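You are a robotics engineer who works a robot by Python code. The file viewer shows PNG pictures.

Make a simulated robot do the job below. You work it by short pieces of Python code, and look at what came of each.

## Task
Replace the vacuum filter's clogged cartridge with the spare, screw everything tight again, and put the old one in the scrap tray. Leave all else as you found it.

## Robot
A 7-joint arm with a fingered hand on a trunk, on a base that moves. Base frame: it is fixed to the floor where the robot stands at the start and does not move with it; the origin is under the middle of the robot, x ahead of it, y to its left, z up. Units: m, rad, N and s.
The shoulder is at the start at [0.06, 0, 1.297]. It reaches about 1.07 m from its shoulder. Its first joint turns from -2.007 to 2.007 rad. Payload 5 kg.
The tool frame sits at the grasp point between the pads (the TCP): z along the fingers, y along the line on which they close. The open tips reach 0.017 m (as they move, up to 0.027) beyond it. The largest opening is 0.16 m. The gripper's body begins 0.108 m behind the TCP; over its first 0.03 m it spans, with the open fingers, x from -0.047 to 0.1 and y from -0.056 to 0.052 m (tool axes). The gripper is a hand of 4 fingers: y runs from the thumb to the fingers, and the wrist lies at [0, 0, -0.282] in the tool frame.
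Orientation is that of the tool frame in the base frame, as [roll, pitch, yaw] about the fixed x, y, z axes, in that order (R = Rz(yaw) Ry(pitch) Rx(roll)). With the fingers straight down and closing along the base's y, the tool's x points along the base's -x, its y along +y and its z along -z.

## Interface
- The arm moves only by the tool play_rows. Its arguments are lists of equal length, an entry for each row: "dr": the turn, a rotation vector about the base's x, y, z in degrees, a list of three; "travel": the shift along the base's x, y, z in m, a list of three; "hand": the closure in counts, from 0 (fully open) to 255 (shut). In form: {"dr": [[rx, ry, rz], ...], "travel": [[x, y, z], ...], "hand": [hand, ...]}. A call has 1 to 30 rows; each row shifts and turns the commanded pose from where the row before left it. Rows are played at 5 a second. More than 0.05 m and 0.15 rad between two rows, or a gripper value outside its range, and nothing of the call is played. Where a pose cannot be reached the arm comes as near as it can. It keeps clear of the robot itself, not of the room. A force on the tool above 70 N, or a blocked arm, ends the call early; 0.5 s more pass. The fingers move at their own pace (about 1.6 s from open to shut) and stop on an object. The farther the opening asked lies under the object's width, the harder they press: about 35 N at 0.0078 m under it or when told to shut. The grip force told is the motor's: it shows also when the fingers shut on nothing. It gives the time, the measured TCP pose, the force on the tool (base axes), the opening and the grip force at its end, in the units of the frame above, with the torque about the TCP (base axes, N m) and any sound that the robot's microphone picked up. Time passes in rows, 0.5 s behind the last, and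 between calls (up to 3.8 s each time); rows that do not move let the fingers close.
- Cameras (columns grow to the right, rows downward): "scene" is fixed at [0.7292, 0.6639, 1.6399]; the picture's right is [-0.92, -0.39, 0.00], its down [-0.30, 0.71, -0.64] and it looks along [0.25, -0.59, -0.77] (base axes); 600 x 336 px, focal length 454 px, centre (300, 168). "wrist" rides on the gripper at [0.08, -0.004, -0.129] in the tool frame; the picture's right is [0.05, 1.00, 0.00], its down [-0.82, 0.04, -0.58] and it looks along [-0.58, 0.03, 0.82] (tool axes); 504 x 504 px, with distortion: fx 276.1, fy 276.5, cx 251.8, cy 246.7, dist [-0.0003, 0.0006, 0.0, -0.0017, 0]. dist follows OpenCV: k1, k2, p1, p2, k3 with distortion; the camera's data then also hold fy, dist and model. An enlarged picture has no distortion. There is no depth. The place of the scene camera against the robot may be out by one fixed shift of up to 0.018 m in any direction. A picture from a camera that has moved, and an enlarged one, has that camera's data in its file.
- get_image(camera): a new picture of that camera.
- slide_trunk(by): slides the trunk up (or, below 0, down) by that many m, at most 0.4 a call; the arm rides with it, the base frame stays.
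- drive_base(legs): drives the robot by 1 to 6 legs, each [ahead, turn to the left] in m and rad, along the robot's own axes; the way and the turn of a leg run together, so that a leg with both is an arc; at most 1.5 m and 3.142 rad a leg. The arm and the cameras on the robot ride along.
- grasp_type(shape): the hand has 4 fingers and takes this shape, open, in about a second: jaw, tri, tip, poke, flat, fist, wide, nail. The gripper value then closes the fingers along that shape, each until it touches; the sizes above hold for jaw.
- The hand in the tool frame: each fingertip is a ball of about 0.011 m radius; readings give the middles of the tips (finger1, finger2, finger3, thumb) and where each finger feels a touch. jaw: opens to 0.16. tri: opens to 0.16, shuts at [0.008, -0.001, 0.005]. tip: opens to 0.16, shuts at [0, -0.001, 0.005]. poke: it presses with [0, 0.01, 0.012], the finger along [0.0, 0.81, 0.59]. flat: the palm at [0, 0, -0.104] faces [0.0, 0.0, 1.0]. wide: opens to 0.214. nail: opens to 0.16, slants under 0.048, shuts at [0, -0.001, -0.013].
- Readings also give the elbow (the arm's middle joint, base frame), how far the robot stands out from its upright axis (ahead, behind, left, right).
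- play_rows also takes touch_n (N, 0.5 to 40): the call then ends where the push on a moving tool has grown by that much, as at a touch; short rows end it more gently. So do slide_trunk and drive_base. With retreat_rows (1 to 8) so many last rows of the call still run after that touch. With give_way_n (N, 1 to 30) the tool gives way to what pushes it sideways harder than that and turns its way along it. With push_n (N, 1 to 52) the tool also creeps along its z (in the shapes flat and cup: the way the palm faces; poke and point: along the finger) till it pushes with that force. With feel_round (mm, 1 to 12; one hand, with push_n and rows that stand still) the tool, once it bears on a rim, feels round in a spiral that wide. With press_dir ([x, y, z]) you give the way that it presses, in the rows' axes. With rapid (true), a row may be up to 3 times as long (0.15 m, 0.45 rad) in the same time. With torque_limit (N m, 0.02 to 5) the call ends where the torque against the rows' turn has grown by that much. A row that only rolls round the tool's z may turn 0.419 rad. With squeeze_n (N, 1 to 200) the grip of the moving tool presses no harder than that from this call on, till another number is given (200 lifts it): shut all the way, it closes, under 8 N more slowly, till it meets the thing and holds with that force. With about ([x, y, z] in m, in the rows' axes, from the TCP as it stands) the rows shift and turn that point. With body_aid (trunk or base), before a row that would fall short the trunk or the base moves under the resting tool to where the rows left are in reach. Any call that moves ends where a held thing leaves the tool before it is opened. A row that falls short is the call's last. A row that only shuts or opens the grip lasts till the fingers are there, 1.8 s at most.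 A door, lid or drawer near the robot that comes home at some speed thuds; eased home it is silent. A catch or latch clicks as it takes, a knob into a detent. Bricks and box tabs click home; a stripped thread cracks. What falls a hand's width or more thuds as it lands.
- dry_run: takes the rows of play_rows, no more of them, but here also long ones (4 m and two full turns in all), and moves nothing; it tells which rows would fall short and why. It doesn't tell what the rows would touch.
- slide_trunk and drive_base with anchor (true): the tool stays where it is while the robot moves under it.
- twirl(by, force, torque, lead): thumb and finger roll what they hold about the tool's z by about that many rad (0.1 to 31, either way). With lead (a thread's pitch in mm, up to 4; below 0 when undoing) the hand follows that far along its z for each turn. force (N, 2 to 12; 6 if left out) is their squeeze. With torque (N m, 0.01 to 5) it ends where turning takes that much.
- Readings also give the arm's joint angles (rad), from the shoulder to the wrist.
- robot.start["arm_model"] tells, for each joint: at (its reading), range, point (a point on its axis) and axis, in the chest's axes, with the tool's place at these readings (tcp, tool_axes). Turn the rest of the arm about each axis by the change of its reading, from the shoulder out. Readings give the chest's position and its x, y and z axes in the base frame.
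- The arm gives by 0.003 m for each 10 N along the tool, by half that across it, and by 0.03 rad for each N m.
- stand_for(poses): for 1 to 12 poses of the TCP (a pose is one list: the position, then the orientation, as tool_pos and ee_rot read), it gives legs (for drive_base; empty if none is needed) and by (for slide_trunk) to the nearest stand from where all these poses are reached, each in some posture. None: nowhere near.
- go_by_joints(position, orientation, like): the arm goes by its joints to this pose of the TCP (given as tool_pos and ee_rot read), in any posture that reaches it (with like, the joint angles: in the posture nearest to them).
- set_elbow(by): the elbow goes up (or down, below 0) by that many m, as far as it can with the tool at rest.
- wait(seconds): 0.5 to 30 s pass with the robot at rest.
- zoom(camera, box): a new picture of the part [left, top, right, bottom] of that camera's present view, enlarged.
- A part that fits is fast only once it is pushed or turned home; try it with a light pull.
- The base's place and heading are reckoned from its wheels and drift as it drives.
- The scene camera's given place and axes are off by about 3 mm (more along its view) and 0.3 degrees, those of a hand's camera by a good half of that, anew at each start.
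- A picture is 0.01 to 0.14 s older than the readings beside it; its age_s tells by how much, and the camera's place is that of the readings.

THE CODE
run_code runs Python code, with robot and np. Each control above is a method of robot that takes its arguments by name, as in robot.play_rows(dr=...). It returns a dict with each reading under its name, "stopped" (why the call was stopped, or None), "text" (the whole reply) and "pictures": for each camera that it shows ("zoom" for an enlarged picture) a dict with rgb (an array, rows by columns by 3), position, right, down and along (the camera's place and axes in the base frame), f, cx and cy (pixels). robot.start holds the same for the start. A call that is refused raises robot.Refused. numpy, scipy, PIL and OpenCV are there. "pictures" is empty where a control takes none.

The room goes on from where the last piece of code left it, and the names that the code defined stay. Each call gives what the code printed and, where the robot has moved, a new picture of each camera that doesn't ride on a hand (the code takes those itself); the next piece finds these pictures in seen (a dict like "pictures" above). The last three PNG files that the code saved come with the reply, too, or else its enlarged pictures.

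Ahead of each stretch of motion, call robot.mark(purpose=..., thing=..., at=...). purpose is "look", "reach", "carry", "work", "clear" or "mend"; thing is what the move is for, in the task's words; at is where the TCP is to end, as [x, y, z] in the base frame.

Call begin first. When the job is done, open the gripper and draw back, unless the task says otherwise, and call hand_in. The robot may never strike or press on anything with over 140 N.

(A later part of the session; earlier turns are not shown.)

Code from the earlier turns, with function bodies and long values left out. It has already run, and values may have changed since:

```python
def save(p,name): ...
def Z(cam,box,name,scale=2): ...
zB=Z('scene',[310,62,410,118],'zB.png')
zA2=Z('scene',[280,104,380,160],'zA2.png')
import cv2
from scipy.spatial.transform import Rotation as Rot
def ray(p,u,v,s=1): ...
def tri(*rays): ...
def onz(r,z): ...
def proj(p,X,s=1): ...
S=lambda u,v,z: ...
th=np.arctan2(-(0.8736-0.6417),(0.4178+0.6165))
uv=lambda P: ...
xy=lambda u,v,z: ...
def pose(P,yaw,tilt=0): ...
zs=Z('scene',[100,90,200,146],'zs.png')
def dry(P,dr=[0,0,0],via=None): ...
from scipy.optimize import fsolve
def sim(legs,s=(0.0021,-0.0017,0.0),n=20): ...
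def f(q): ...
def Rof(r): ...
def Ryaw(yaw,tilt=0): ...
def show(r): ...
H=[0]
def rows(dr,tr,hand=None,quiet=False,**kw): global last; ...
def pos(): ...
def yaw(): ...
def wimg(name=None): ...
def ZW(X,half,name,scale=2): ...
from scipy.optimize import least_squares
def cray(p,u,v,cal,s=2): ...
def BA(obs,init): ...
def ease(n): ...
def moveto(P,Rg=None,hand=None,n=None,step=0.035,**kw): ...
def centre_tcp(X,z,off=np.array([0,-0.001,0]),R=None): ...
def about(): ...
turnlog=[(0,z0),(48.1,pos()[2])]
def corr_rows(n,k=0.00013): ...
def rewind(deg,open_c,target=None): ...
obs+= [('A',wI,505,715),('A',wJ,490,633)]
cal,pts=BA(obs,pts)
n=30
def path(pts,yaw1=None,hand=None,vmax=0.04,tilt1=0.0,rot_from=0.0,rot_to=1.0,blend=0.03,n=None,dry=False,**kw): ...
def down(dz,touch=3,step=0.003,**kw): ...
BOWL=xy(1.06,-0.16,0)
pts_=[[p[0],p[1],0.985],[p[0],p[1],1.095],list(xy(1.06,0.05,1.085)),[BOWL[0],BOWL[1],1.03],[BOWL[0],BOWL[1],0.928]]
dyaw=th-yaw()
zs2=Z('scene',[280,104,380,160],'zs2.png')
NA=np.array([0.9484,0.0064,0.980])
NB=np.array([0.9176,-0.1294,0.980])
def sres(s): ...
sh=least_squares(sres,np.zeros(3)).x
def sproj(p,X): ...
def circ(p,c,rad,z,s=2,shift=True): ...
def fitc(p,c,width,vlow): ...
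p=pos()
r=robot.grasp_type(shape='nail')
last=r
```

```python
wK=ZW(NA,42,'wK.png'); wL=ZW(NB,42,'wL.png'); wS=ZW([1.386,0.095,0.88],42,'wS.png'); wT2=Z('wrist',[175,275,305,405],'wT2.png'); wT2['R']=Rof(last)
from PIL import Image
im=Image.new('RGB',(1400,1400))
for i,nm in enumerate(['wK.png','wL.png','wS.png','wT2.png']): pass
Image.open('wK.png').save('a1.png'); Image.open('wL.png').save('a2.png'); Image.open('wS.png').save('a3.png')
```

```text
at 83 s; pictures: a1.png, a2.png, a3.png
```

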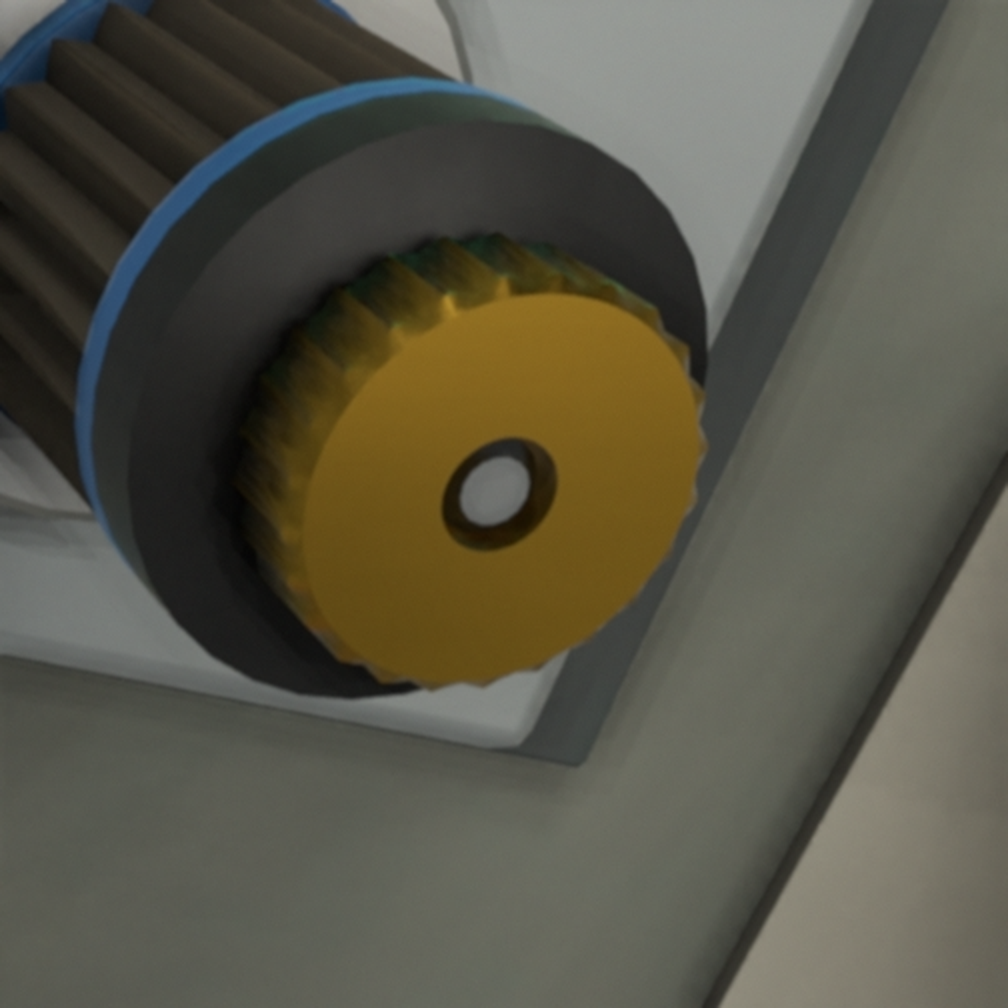

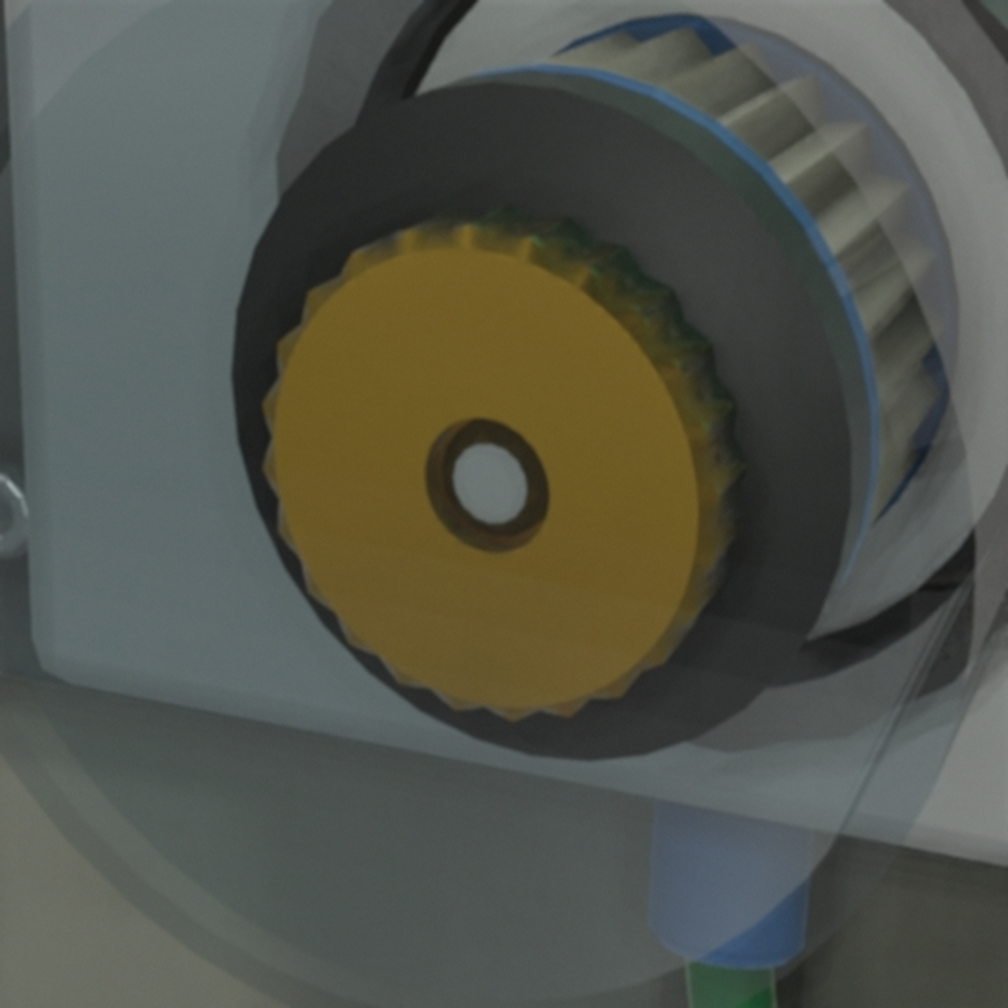

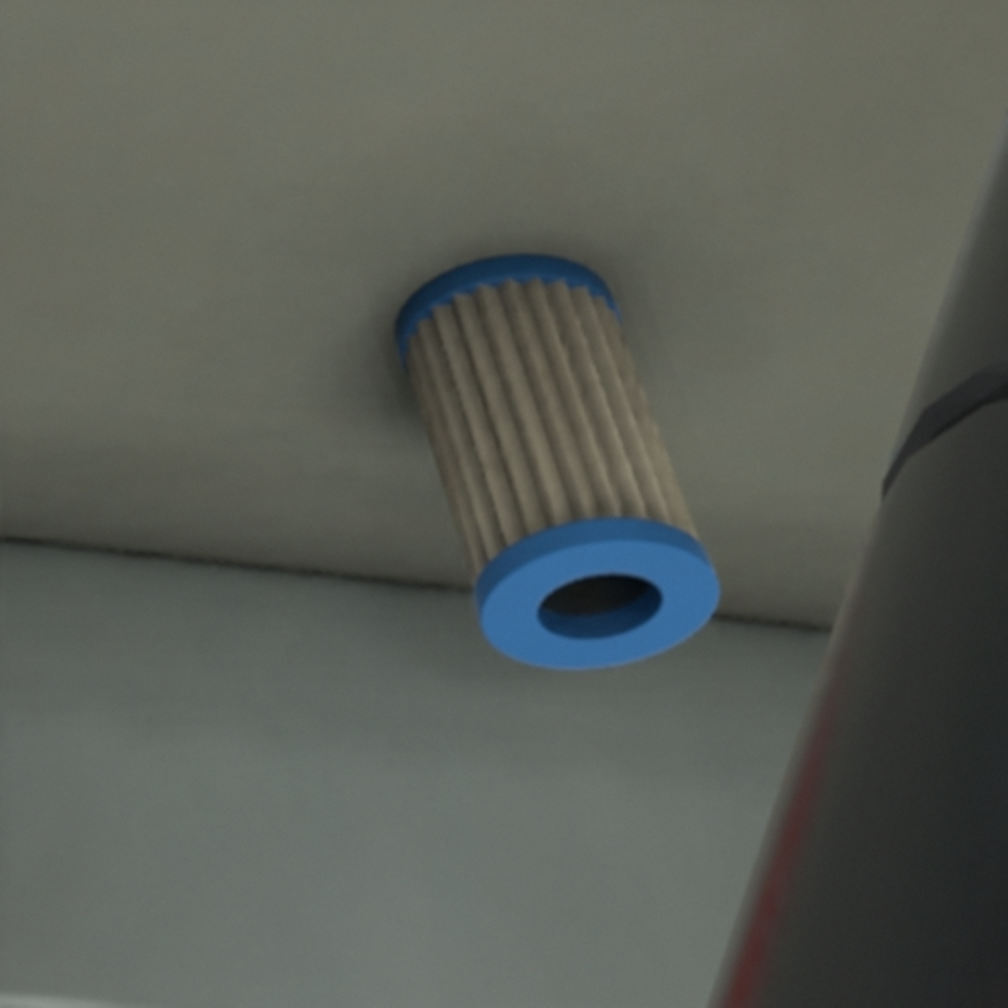

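```python
obs+=[('A',wK,500,494),('B',wL,488,485)]
cal,pts=BA(obs,pts)
NA=pts['A'].copy()
def sray(p,u,v): o,d=ray(p,u,v,2); return o+sh,d
SP,e=tri(cray(wS,600,605,cal),sray(zs,451,291)); print('spare top',SP,uv(SP),e)
YW=th+np.radians(20)
tgt=centre_tcp(NA,1.005,R=Ryaw(YW))
r=path([[tgt[0],tgt[1]-0.01,1.035],tgt],YW-yaw(),hand=190,vmax=0.02,rot_to=0.8)
wM=ZW(pos()+[0,0,-0.012],70,'wM.png'); zs3=Z('scene',[280,80,380,136],'zs3.png')
```

```text
cal [-0.0008  0.0007 -0.     -0.0025 -0.0034 -0.0014] [0.0005 0.0004 0.0015 0.0022 0.0024 0.0022] cost 9.498836323140418
A [0.9485 0.0065 0.9798] [0.0002 0.0002 0.0016]
B [ 0.9177 -0.1293  0.9796] [0.0003 0.0003 0.0016]
spare top [1.3768 0.1033 0.9046] [1.3208 0.402  0.9046] [0.0001, 0.0001]
pos [0.9472, 0.0075, 1.0044] rot [3.14, 0.004, -3.014] F [0.5, -0.6, 0.1] T [-0.01, 0.02, 0.03] open 0.0507 ff 8.1 stop None
  q [1.005, 0.464, 0.682, 2.431, -0.85, 0.504, -1.745] elbow [0.751, 0.0169, 1.6267] tips [[0.0301, 0.1248, -0.0153], [0.0003, 0.0322, -0.0121], [-0.0298, 0.1256, -0.0149], [0.0002, -0.0388, -0.0078]]
   ["joints allow a turn about the tool's z of: [6.283, -1.396]"]
at 86 s; pictures: scene, wM.png, zs3.png
```

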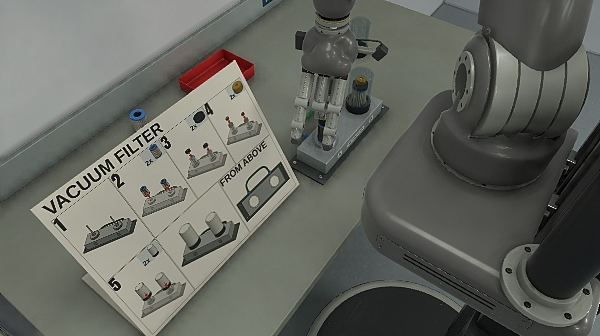

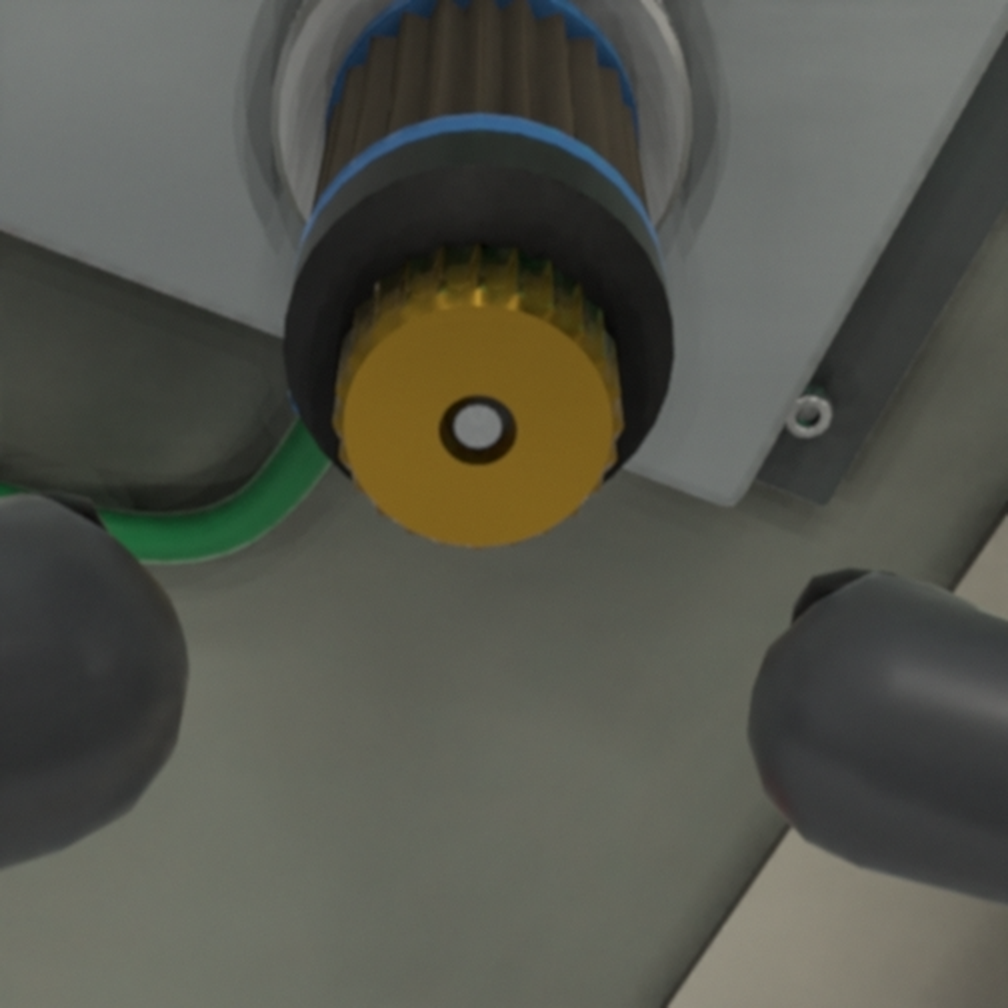

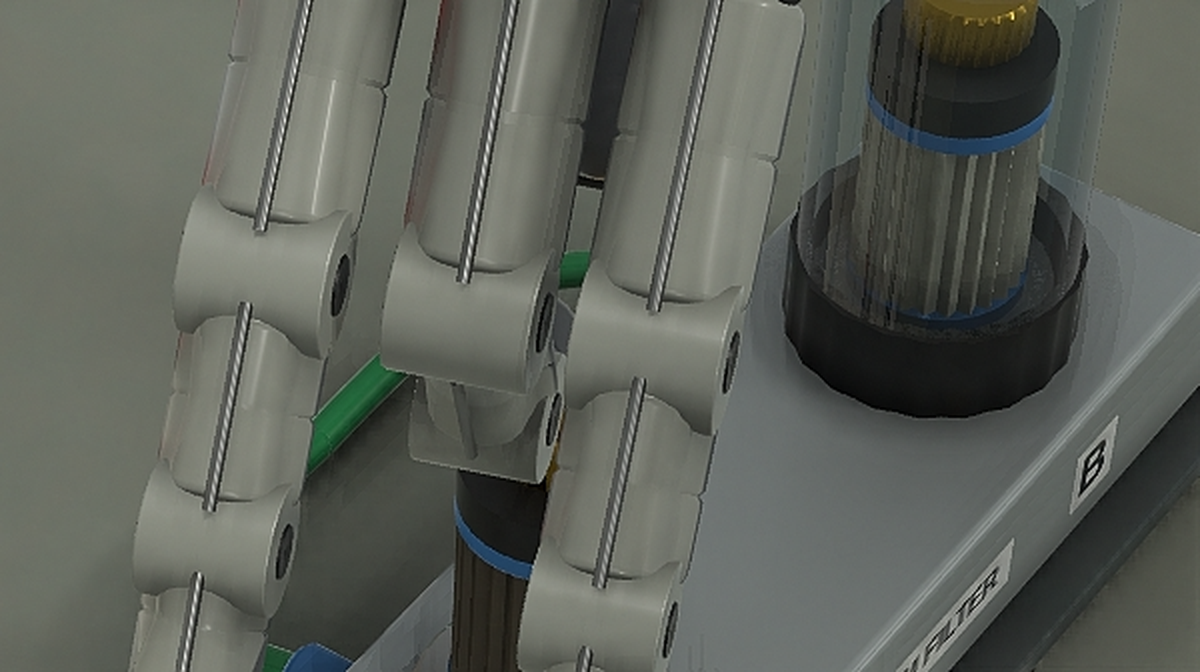

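```python
r=robot.wait(seconds=0.5); last=r; show(r)
wM=ZW(pos()+[0,0,-0.0],100,'wM.png')
R=Rof(last)
im=np.array(Image.open('wM.png'))
for t in [last['fingertips'][1],last['fingertips'][3]]:
    X=pos()+R.apply(np.array(t)-cal[:3]); c=proj(wM,X,2); dist=(X-wM['position'])@wM['along']
    cv2.circle(im,tuple(map(int,c)),int(0.011/dist*wM['f']*2),(255,0,0),1)
Image.fromarray(im).save('wM.png')
```

```text
pos [0.9471, 0.0074, 1.0047] rot [3.14, 0.004, -3.014] F [-0.6, 0.0, -0.3] T [0.0, -0.01, 0.02] open 0.0373 ff 5.8 stop None
  q [1.005, 0.464, 0.682, 2.431, -0.85, 0.506, -1.745] elbow [0.7483, 0.0176, 1.6298] tips [[0.03, 0.1206, -0.011], [0.0001, 0.0261, -0.0137], [-0.0301, 0.1241, -0.0146], [-0.0003, -0.0339, -0.0133]]
   ['mean force: [0.09, 0.0, 0.09]']
at 86 s; pictures: scene, wM.png
```

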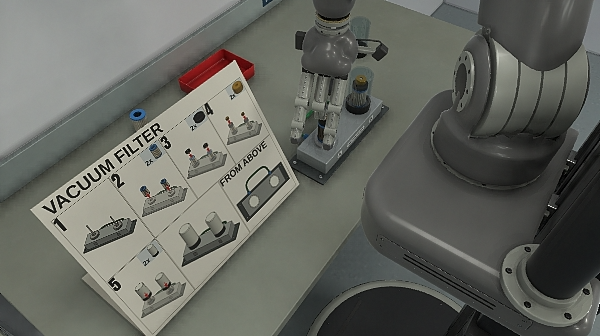

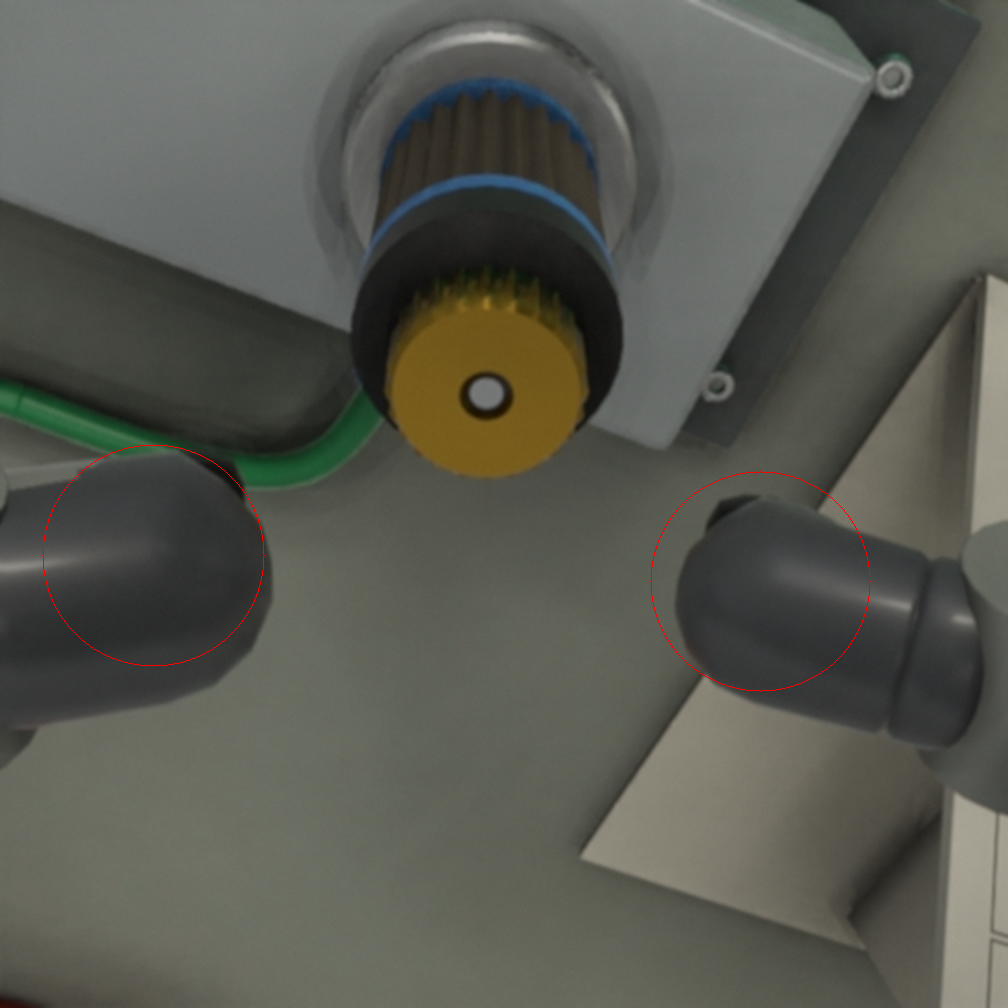

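```python
r=robot.grasp_type(shape='tip'); last=r; H[0]=0; show(r)
tgt=centre_tcp(NA,0.9985,off=np.array([0,0,0]))
d=tgt-pos()
r=rows([[0,0,0]]*2,[[0,0,0],d],hand=[188,188])
wM=ZW(pos()+[0,0,-0.012],90,'wM.png')
```

```text
pos [0.9471, 0.0074, 1.0047] rot [3.14, 0.004, -3.014] F [-0.1, 0.2, 0.2] T [-0.03, -0.03, 0.0] open 0.1576 ff 0.1 stop None
  q [1.005, 0.464, 0.682, 2.431, -0.85, 0.506, -1.745] elbow [0.7492, 0.0158, 1.6275] tips [[0.0295, 0.1244, -0.0152], [0.0006, 0.0861, 0.0073], [-0.0304, 0.1239, -0.0156], [-0.0001, -0.0898, 0.0056]]
pos [0.949, 0.0069, 0.998] rot [3.14, 0.004, -3.014] F [-0.2, -0.5, 0.4] T [0.01, -0.03, -0.02] open 0.0419 ff 0.1 stop None
  q [0.988, 0.478, 0.66, 2.428, -0.867, 0.492, -1.724] elbow [0.7573, 0.0127, 1.6251] tips [[0.0298, 0.1251, -0.0149], [-0.0009, 0.0315, 0.0066], [-0.0297, 0.125, -0.0147], [-0.0003, -0.0338, 0.0044]]
   ["joints allow a turn about the tool's z of: [6.283, -1.571]"]
at 90 s; pictures: scene, wM.png
```

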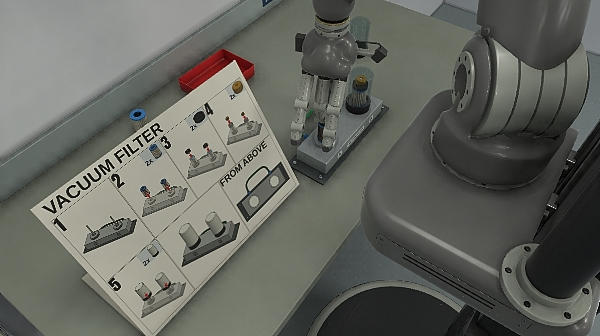

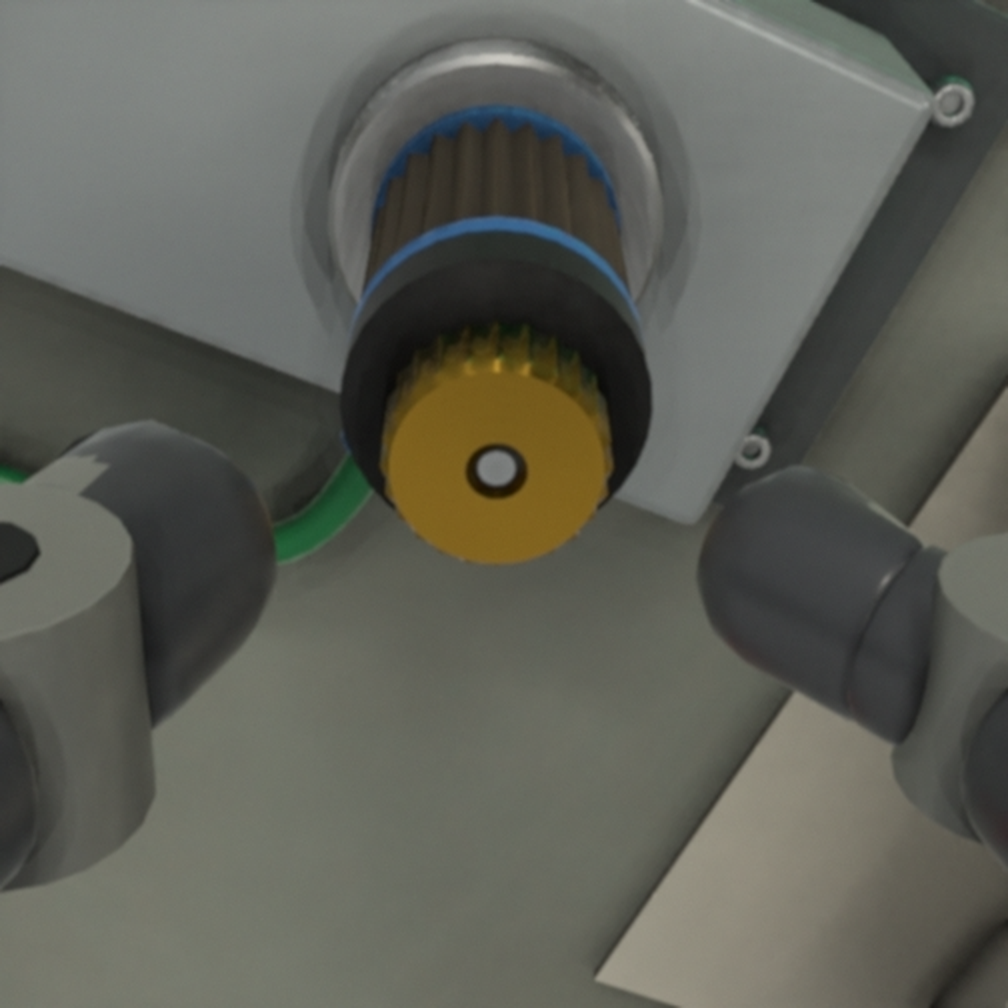

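```python
def cproj(p,X,cal_=None,s=2):
    c=cal if cal_ is None else cal_; R=p['R']
    Q=(R*Rot.from_rotvec(c[3:6])*R.inv())
    o=p['position']+R.apply(c[:3]); d=Q.inv().apply(np.array(X)-o)
    return proj(p,p['position']+d,s)
def overlay(p,name,balls=(),circles=(),out=None):
    im=np.array(Image.fromarray(np.asarray(p['rgb']).astype(np.uint8)).resize((1008,1008),Image.LANCZOS))
    for X,rad in balls:
        d=X-p['position']; d/=np.linalg.norm(d); a=np.cross(d,[0,0,1]); a/=np.linalg.norm(a); b=np.cross(d,a)
        P=np.array([cproj(p,X+rad*(a*np.cos(t)+b*np.sin(t))) for t in np.linspace(0,2*np.pi,90)])
        cv2.polylines(im,[np.round(P*8).astype(np.int32)],True,(255,0,0),1,cv2.LINE_AA,3)
    for X,rad in circles:
        P=np.array([cproj(p,np.array(X)+rad*np.array([np.cos(t),np.sin(t),0])) for t in np.linspace(0,2*np.pi,90)])
        cv2.polylines(im,[np.round(P*8).astype(np.int32)],True,(0,255,0),1,cv2.LINE_AA,3)
    Image.fromarray(im).save(name)
wM=ZW(pos()+[0,0,-0.012],90,'wM.png')
R=Rof(last); tp=[pos()+R.apply(t) for t in [[0,0.0315,0.006],[0,-0.0338,0.004]]]
overlay(wM,'wMo.png',[(tp[0],0.011),(tp[1],0.013)],[(NA,0.012),(NA,0.003),(NA-[0,0,0.0153],0.018),(NA-[0,0,0.012],0.012),(NA-[0,0,0.073],0.024)])
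```

```text
at 90 s; pictures: wM.png, wMo.png
```

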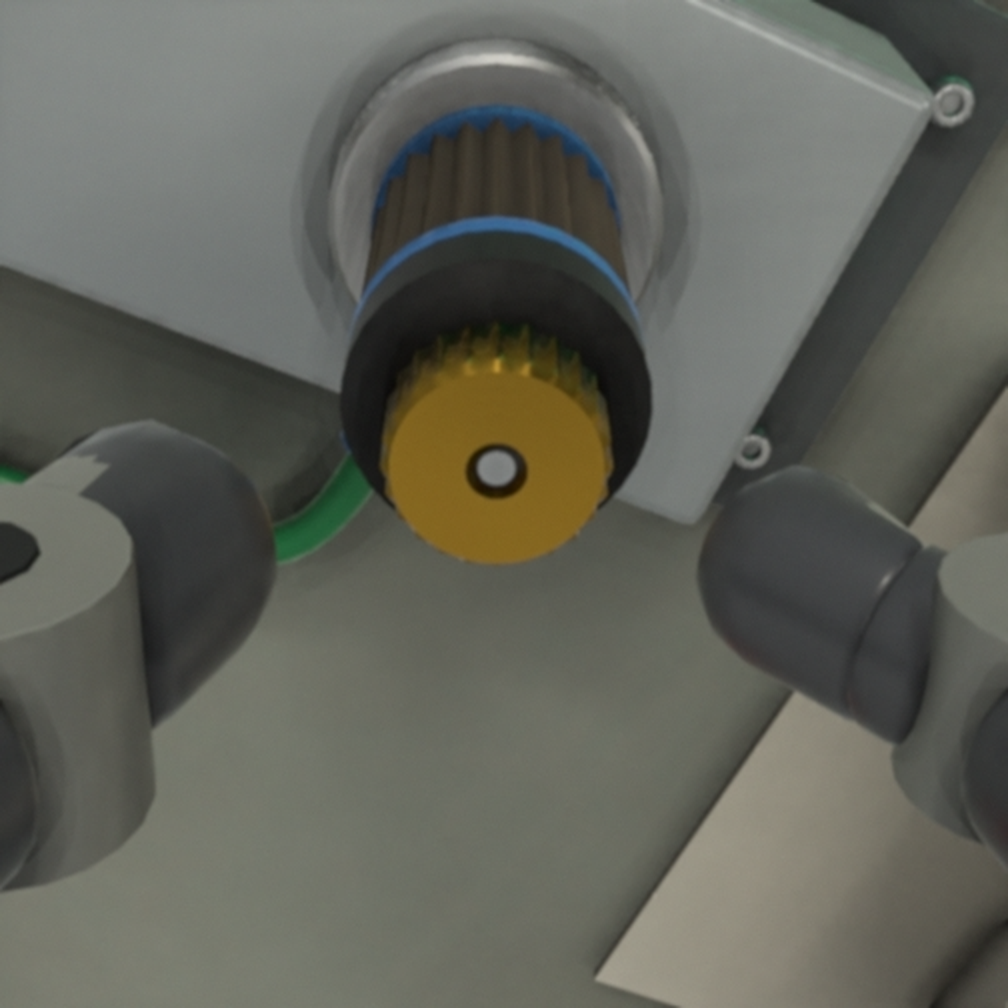

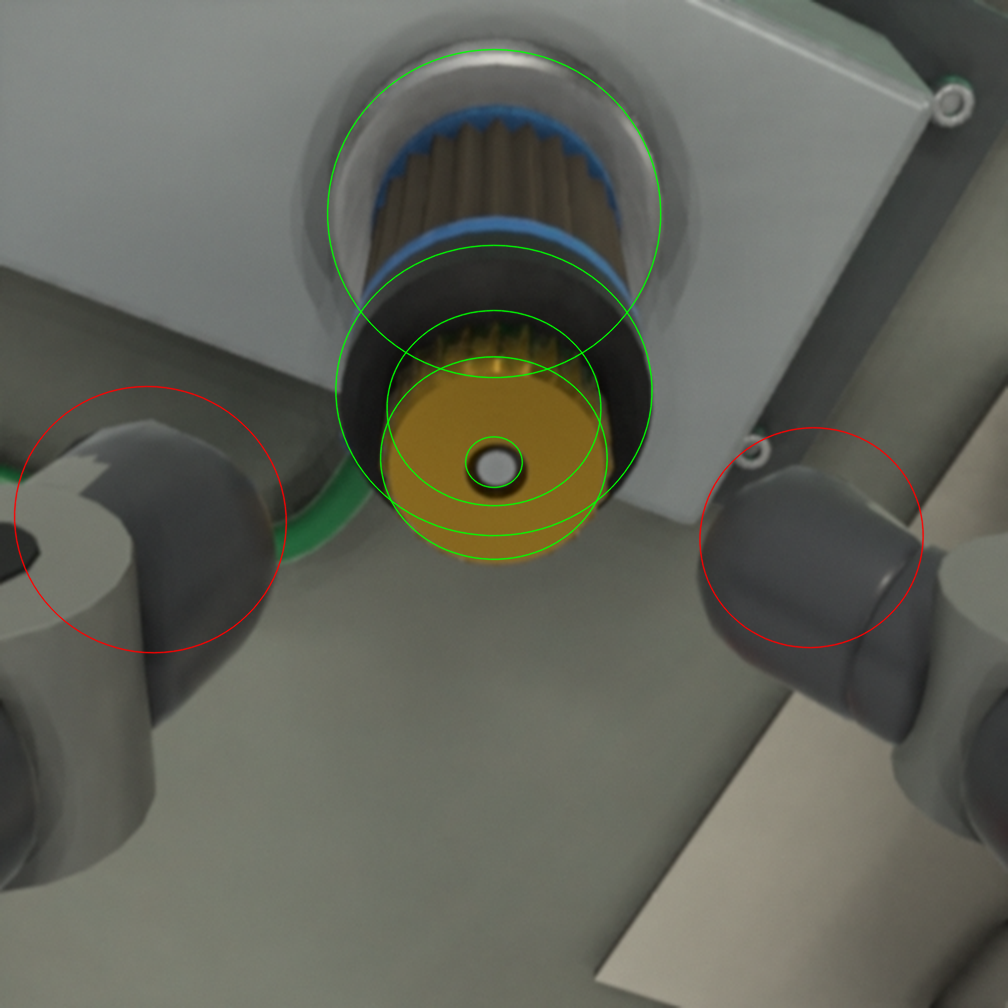

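```python
robot.mark(purpose='reach',thing='knurled nut',at=[0.9485,0.0065,0.98])
n=14
r=rows([[0,0,0]]*n,[[0,0,-0.002]]*n,hand=[198,206]+[206]*(n-2),touch_n=2.0)
wN=ZW(pos()+[0,0,-0.004],70,'wN.png'); zs3=Z('scene',[280,104,380,160],'zs3.png')
```

```text
pos [0.95, 0.0066, 0.9706] rot [3.14, 0.004, -3.014] F [-0.4, 0.6, 0.7] T [0.0, 0.0, 0.01] open 0.0308 ff 0.1 stop None
  q [0.897, 0.548, 0.562, 2.419, -0.977, 0.424, -1.588] elbow [0.7821, 0.0011, 1.6098] tips [[0.0298, 0.1251, -0.0149], [0.0003, 0.0259, 0.0062], [-0.0297, 0.1246, -0.0139], [-0.0001, -0.0287, 0.0037]]
   ['touch: [-, [0.0001, 0.0159, 0.0074], -, [-0.0001, -0.0174, 0.007]]', "joints allow a turn about the tool's z of: [6.283, -1.571]"]
at 93 s; pictures: scene, wN.png, zs3.png
```

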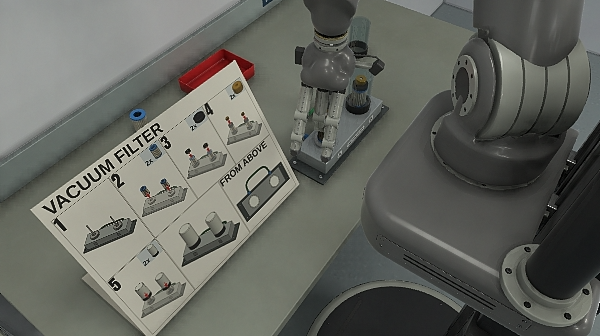

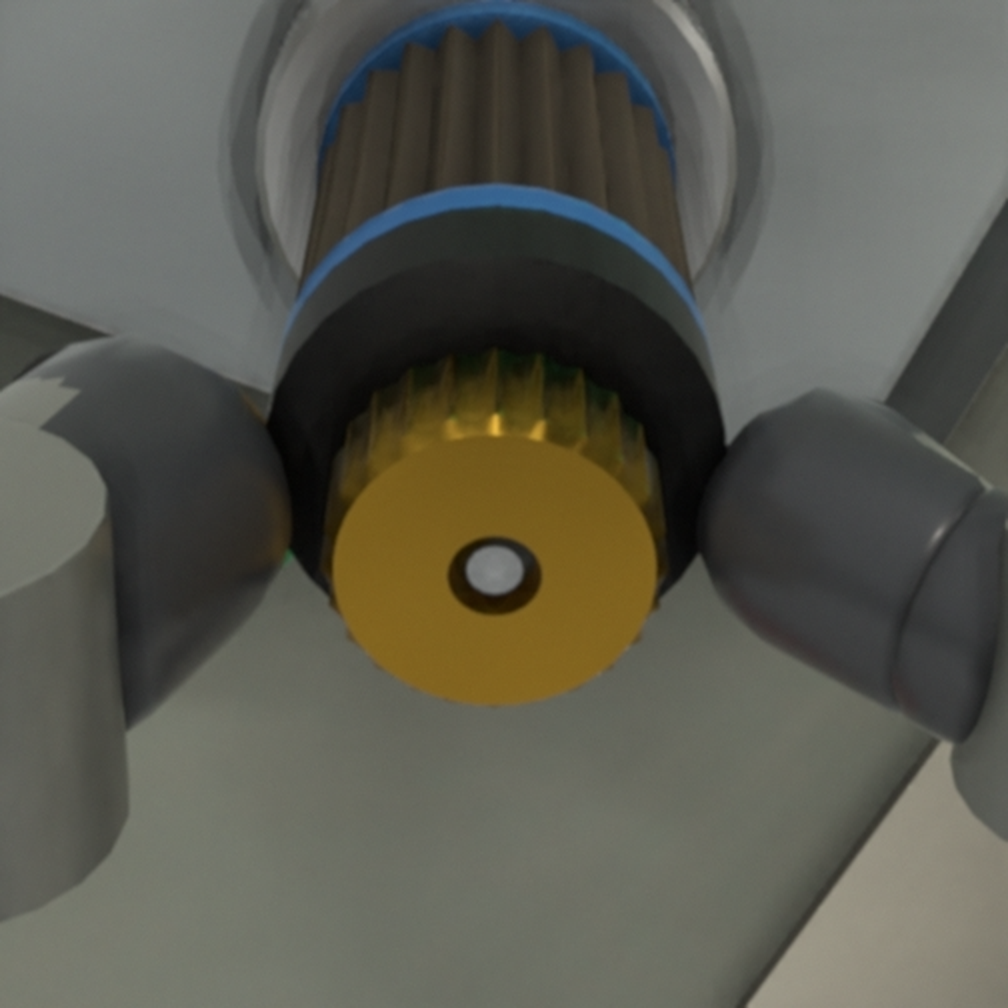

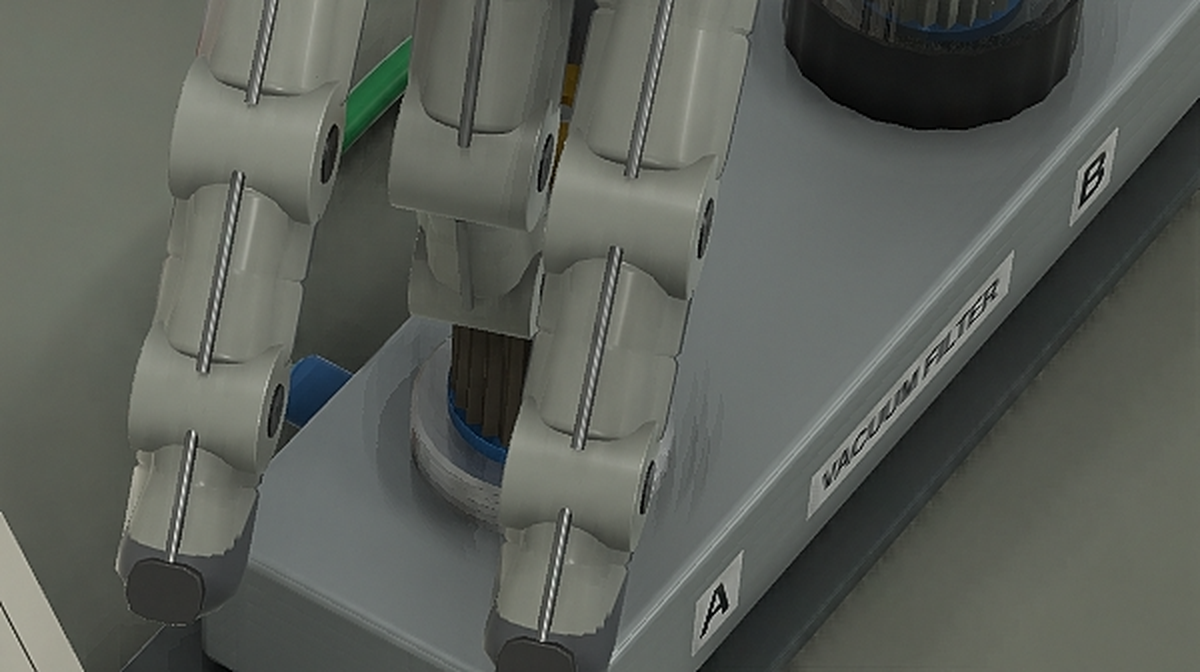

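```python
def tool_of(p,X): return p['R'].inv().apply(np.array(X)-p['tool_pos'])
for z in [0.9777,0.9787,0.9797]:
    X=onz(cray(wN,495,575,cal),z); print(z,X,tool_of(wN,X))
X=onz(cray(wN,495,575,cal),0.979)
d=np.array([X[0],X[1],0.9757])-pos(); print(d)
r=rows([[0,0,0]]*4,[d,[0,0,0],[0,0,0],[0,0,0]],hand=[206,255,255,255],squeeze_n=8)
wN=ZW(pos()+[0,0,-0.004],70,'wN.png')
```

```text
0.9777 [0.9507 0.0068 0.9777] [-0.0007  0.0002 -0.0071]
0.9787 [0.95   0.0067 0.9787] [-0.0001  0.0001 -0.0081]
0.9797 [0.9494 0.0066 0.9797] [ 0.0006  0.0001 -0.0091]
[-0.0002  0.0001  0.0051]
pos [0.9486, 0.0089, 0.9755] rot [3.139, 0.006, -3.014] F [0.2, -0.6, 4.8] T [0.16, 0.03, 0.0] open 0.0249 ff 7.8 stop None
  q [0.922, 0.534, 0.59, 2.423, -0.955, 0.442, -1.618] elbow [0.7753, 0.0028, 1.6105] tips [[0.03, 0.1006, 0.0014], [-0.0003, 0.0186, 0.0045], [-0.0303, 0.1022, 0.0013], [0.0001, -0.0244, 0.003]]
   ['mean force: [0.16, -0.32, 2.87]', 'touch: [-, [0.0004, 0.0149, 0.0132], -, [-0.0004, -0.0138, 0.0037]]', "joints allow a turn about the tool's z of: [6.283, -1.571]"]
at 95 s; pictures: scene, wN.png
```

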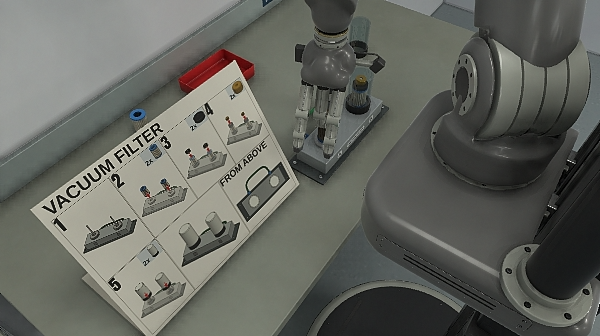

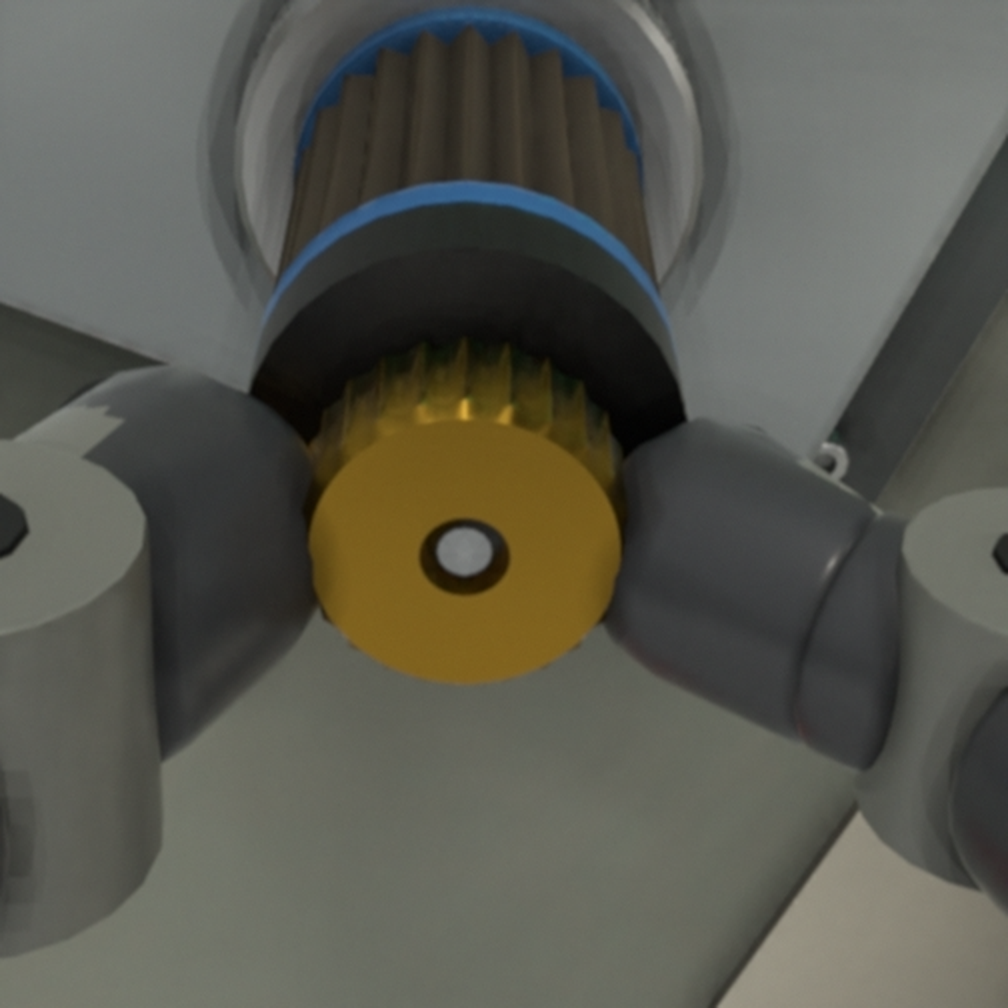

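```python
r=rows([[0,0,0]]*5,[[0,0,0],[0.0008,-0.0014,0.0026],[0,0,0],[0,0,0],[0,0,0]],hand=[206,206,255,255,255],squeeze_n=18)
robot.mark(purpose='work',thing='unscrew the knurled nut',at=[0.9495,0.007,0.985])
wN=ZW(pos()+[0,0,-0.004],70,'wN.png')
for i in range(6):
    r=rows([[0,0,1.5]]*2,[[0,0,0]]*2,quiet=True); print(i,r['torque'],r['contact_force'],r['ee_rot'],r['stopped'])
    if i>=1 and abs(r['torque'][2])<0.05: break
show(r)
wO=ZW(pos()+[0,0,-0.004],70,'wO.png')
```

```text
pos [0.9513, 0.0075, 0.9789] rot [3.137, 0.005, -3.013] F [1.9, 2.9, 1.2] T [0.15, -0.03, -0.02] open 0.0207 ff 17.8 stop None
  q [0.935, 0.532, 0.6, 2.419, -0.944, 0.45, -1.637] elbow [0.771, 0.0002, 1.6132] tips [[0.0302, 0.1037, 0.0012], [0.0004, 0.0189, 0.0057], [-0.0303, 0.1008, 0.0025], [-0.0006, -0.0221, 0.0036]]
   ['mean force: [0.83, 2.39, 0.38]', 'touch: [-, [0.0005, 0.0123, 0.0087], -, [0.0004, -0.0121, 0.0026]]', "joints allow a turn about the tool's z of: [6.283, -1.571]"]
0 [0.22, -0.05, -0.11] [1.6, 4.0, 0.9] [3.14, 0.002, -2.961] None
1 [0.22, 0.01, -0.17] [2.5, 4.4, 1.1] [3.14, 0.002, -2.915] None
2 [0.15, -0.04, -0.12] [2.7, 4.0, -0.6] [3.135, 0.001, -2.862] None
3 [0.14, -0.05, -0.08] [4.6, 3.6, 0.0] [3.135, 0.005, -2.814] None
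4 [0.23, -0.05, -0.14] [5.0, 6.1, 1.0] [3.137, 0.005, -2.757] None
5 [0.27, 0.02, -0.19] [5.8, 5.6, 3.4] [3.134, 0.005, -2.704] None
pos [0.9533, 0.0081, 0.978] rot [3.134, 0.005, -2.704] F [5.8, 5.6, 3.4] T [0.27, 0.02, -0.19] open 0.0189 ff 18.7 stop None
  q [0.986, 0.557, 0.661, 2.412, -1.005, 0.487, -1.909] elbow [0.7658, -0.0096, 1.6055] tips [[0.0297, 0.0945, 0.0038], [-0.0001, 0.02, 0.0064], [-0.0297, 0.0951, 0.0047], [0.0001, -0.0197, 0.003]]
   ['touch: [-, [0.005, 0.0162, 0.0136], -, [0.0023, -0.012, 0.0027]]', "joints allow a turn about the tool's z of: [6.283, -1.222]"]
at 102 s; pictures: scene, wN.png, wO.png
```

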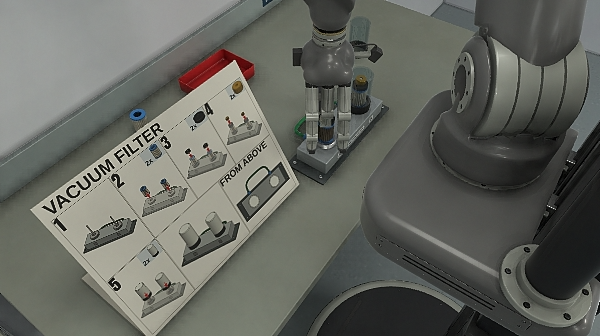

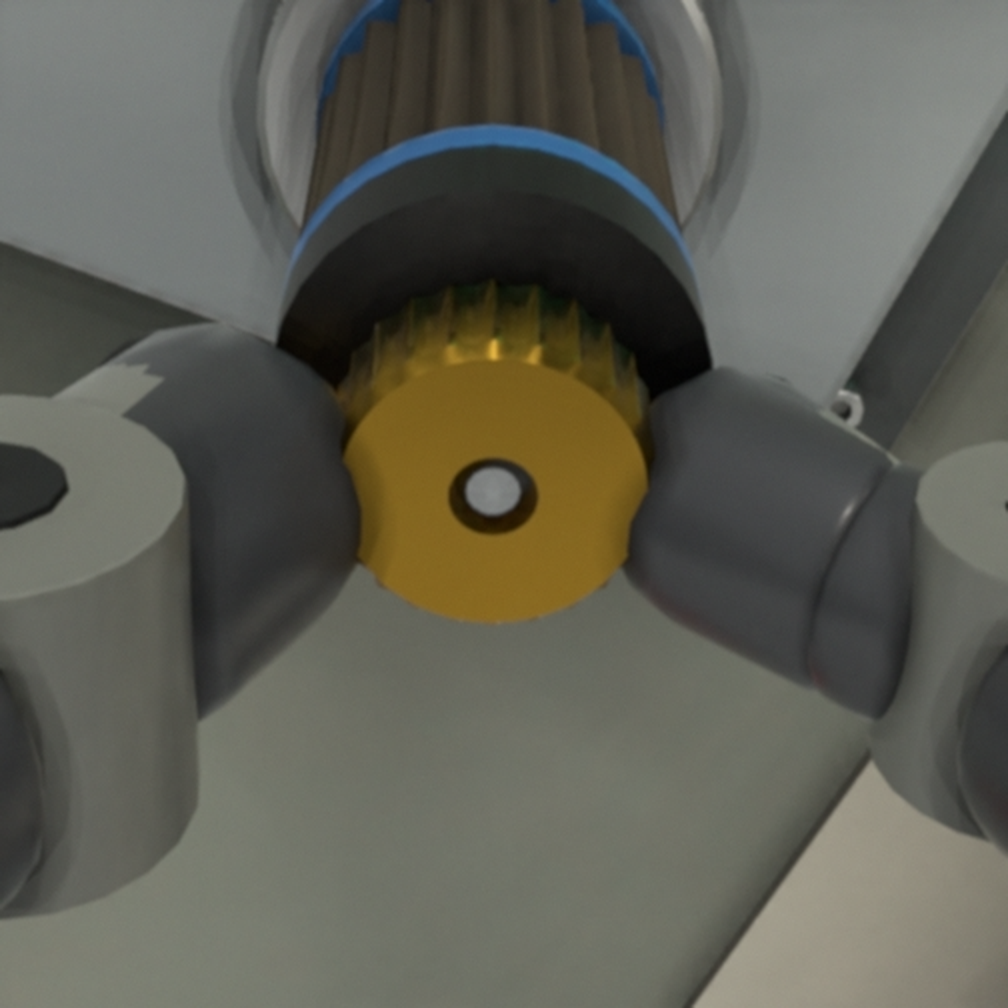

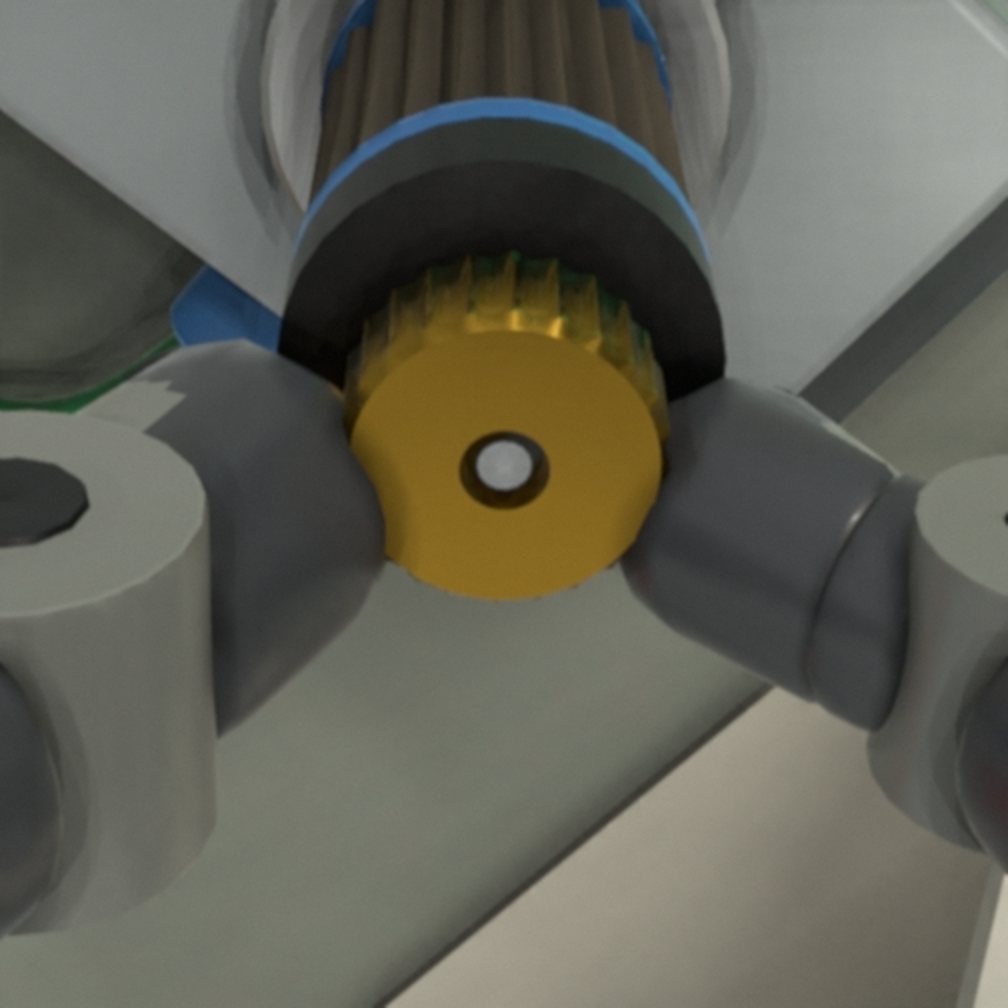

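```python
zs3=Z('scene',[300,100,356,132],'zs3.png')
print(last['text'])
for p,u,v in [(wN,493,496),(wO,505,470)]:
    for z in [0.977,0.979]:
        X=onz(cray(p,u,v,cal),z); print(z,X,tool_of(p,X))
w8=wimg('w8.png')
```

```text
clock: 102.4
tool_pos: [0.9533, 0.0081, 0.978]
ee_rot: [3.134, 0.005, -2.704]
contact_force: [5.8, 5.6, 3.4]
torque: [0.27, 0.02, -0.19]
opening: 0.0189
finger_force: 18.7
shape: tip
fingertips: [[0.0297, 0.0945, 0.0038], [-0.0001, 0.02, 0.0064], [-0.0297, 0.0951, 0.0047], [0.0001, -0.0197, 0.003]]
touch: [-, [0.005, 0.0162, 0.0136], -, [0.0023, -0.012, 0.0027]]
joint angles: [0.986, 0.557, 0.661, 2.412, -1.005, 0.487, -1.909]
elbow: [0.7658, -0.0096, 1.6055]
joints allow a turn about the tool's z of: [6.283, -1.222]
trunk travel left (down, up): [-0.905, 0.085]
robot x, y, heading: [0.6006, 0.2105, -0.214]
stands out: [0.45, 0.302, 0.345, 0.345]
chest position: [0.6017, 0.2107, 1.2955]
chest axes: [[0.9773, -0.2118, -0.0003], [0.2118, 0.9773, -0.0006], [0.0005, 0.0005, 1.0]]
0.977 [0.9507 0.0074 0.977 ] [ 0.0006 -0.0001  0.0019]
0.979 [0.9495 0.0071 0.979 ] [ 0.0019 -0.0001 -0.0001]
0.977 [0.9496 0.0071 0.977 ] [0.0038 0.0007 0.001 ]
0.979 [0.9486 0.0066 0.979 ] [ 0.0049  0.0006 -0.001 ]
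at 102 s; pictures: zs3.png, w8.png
```

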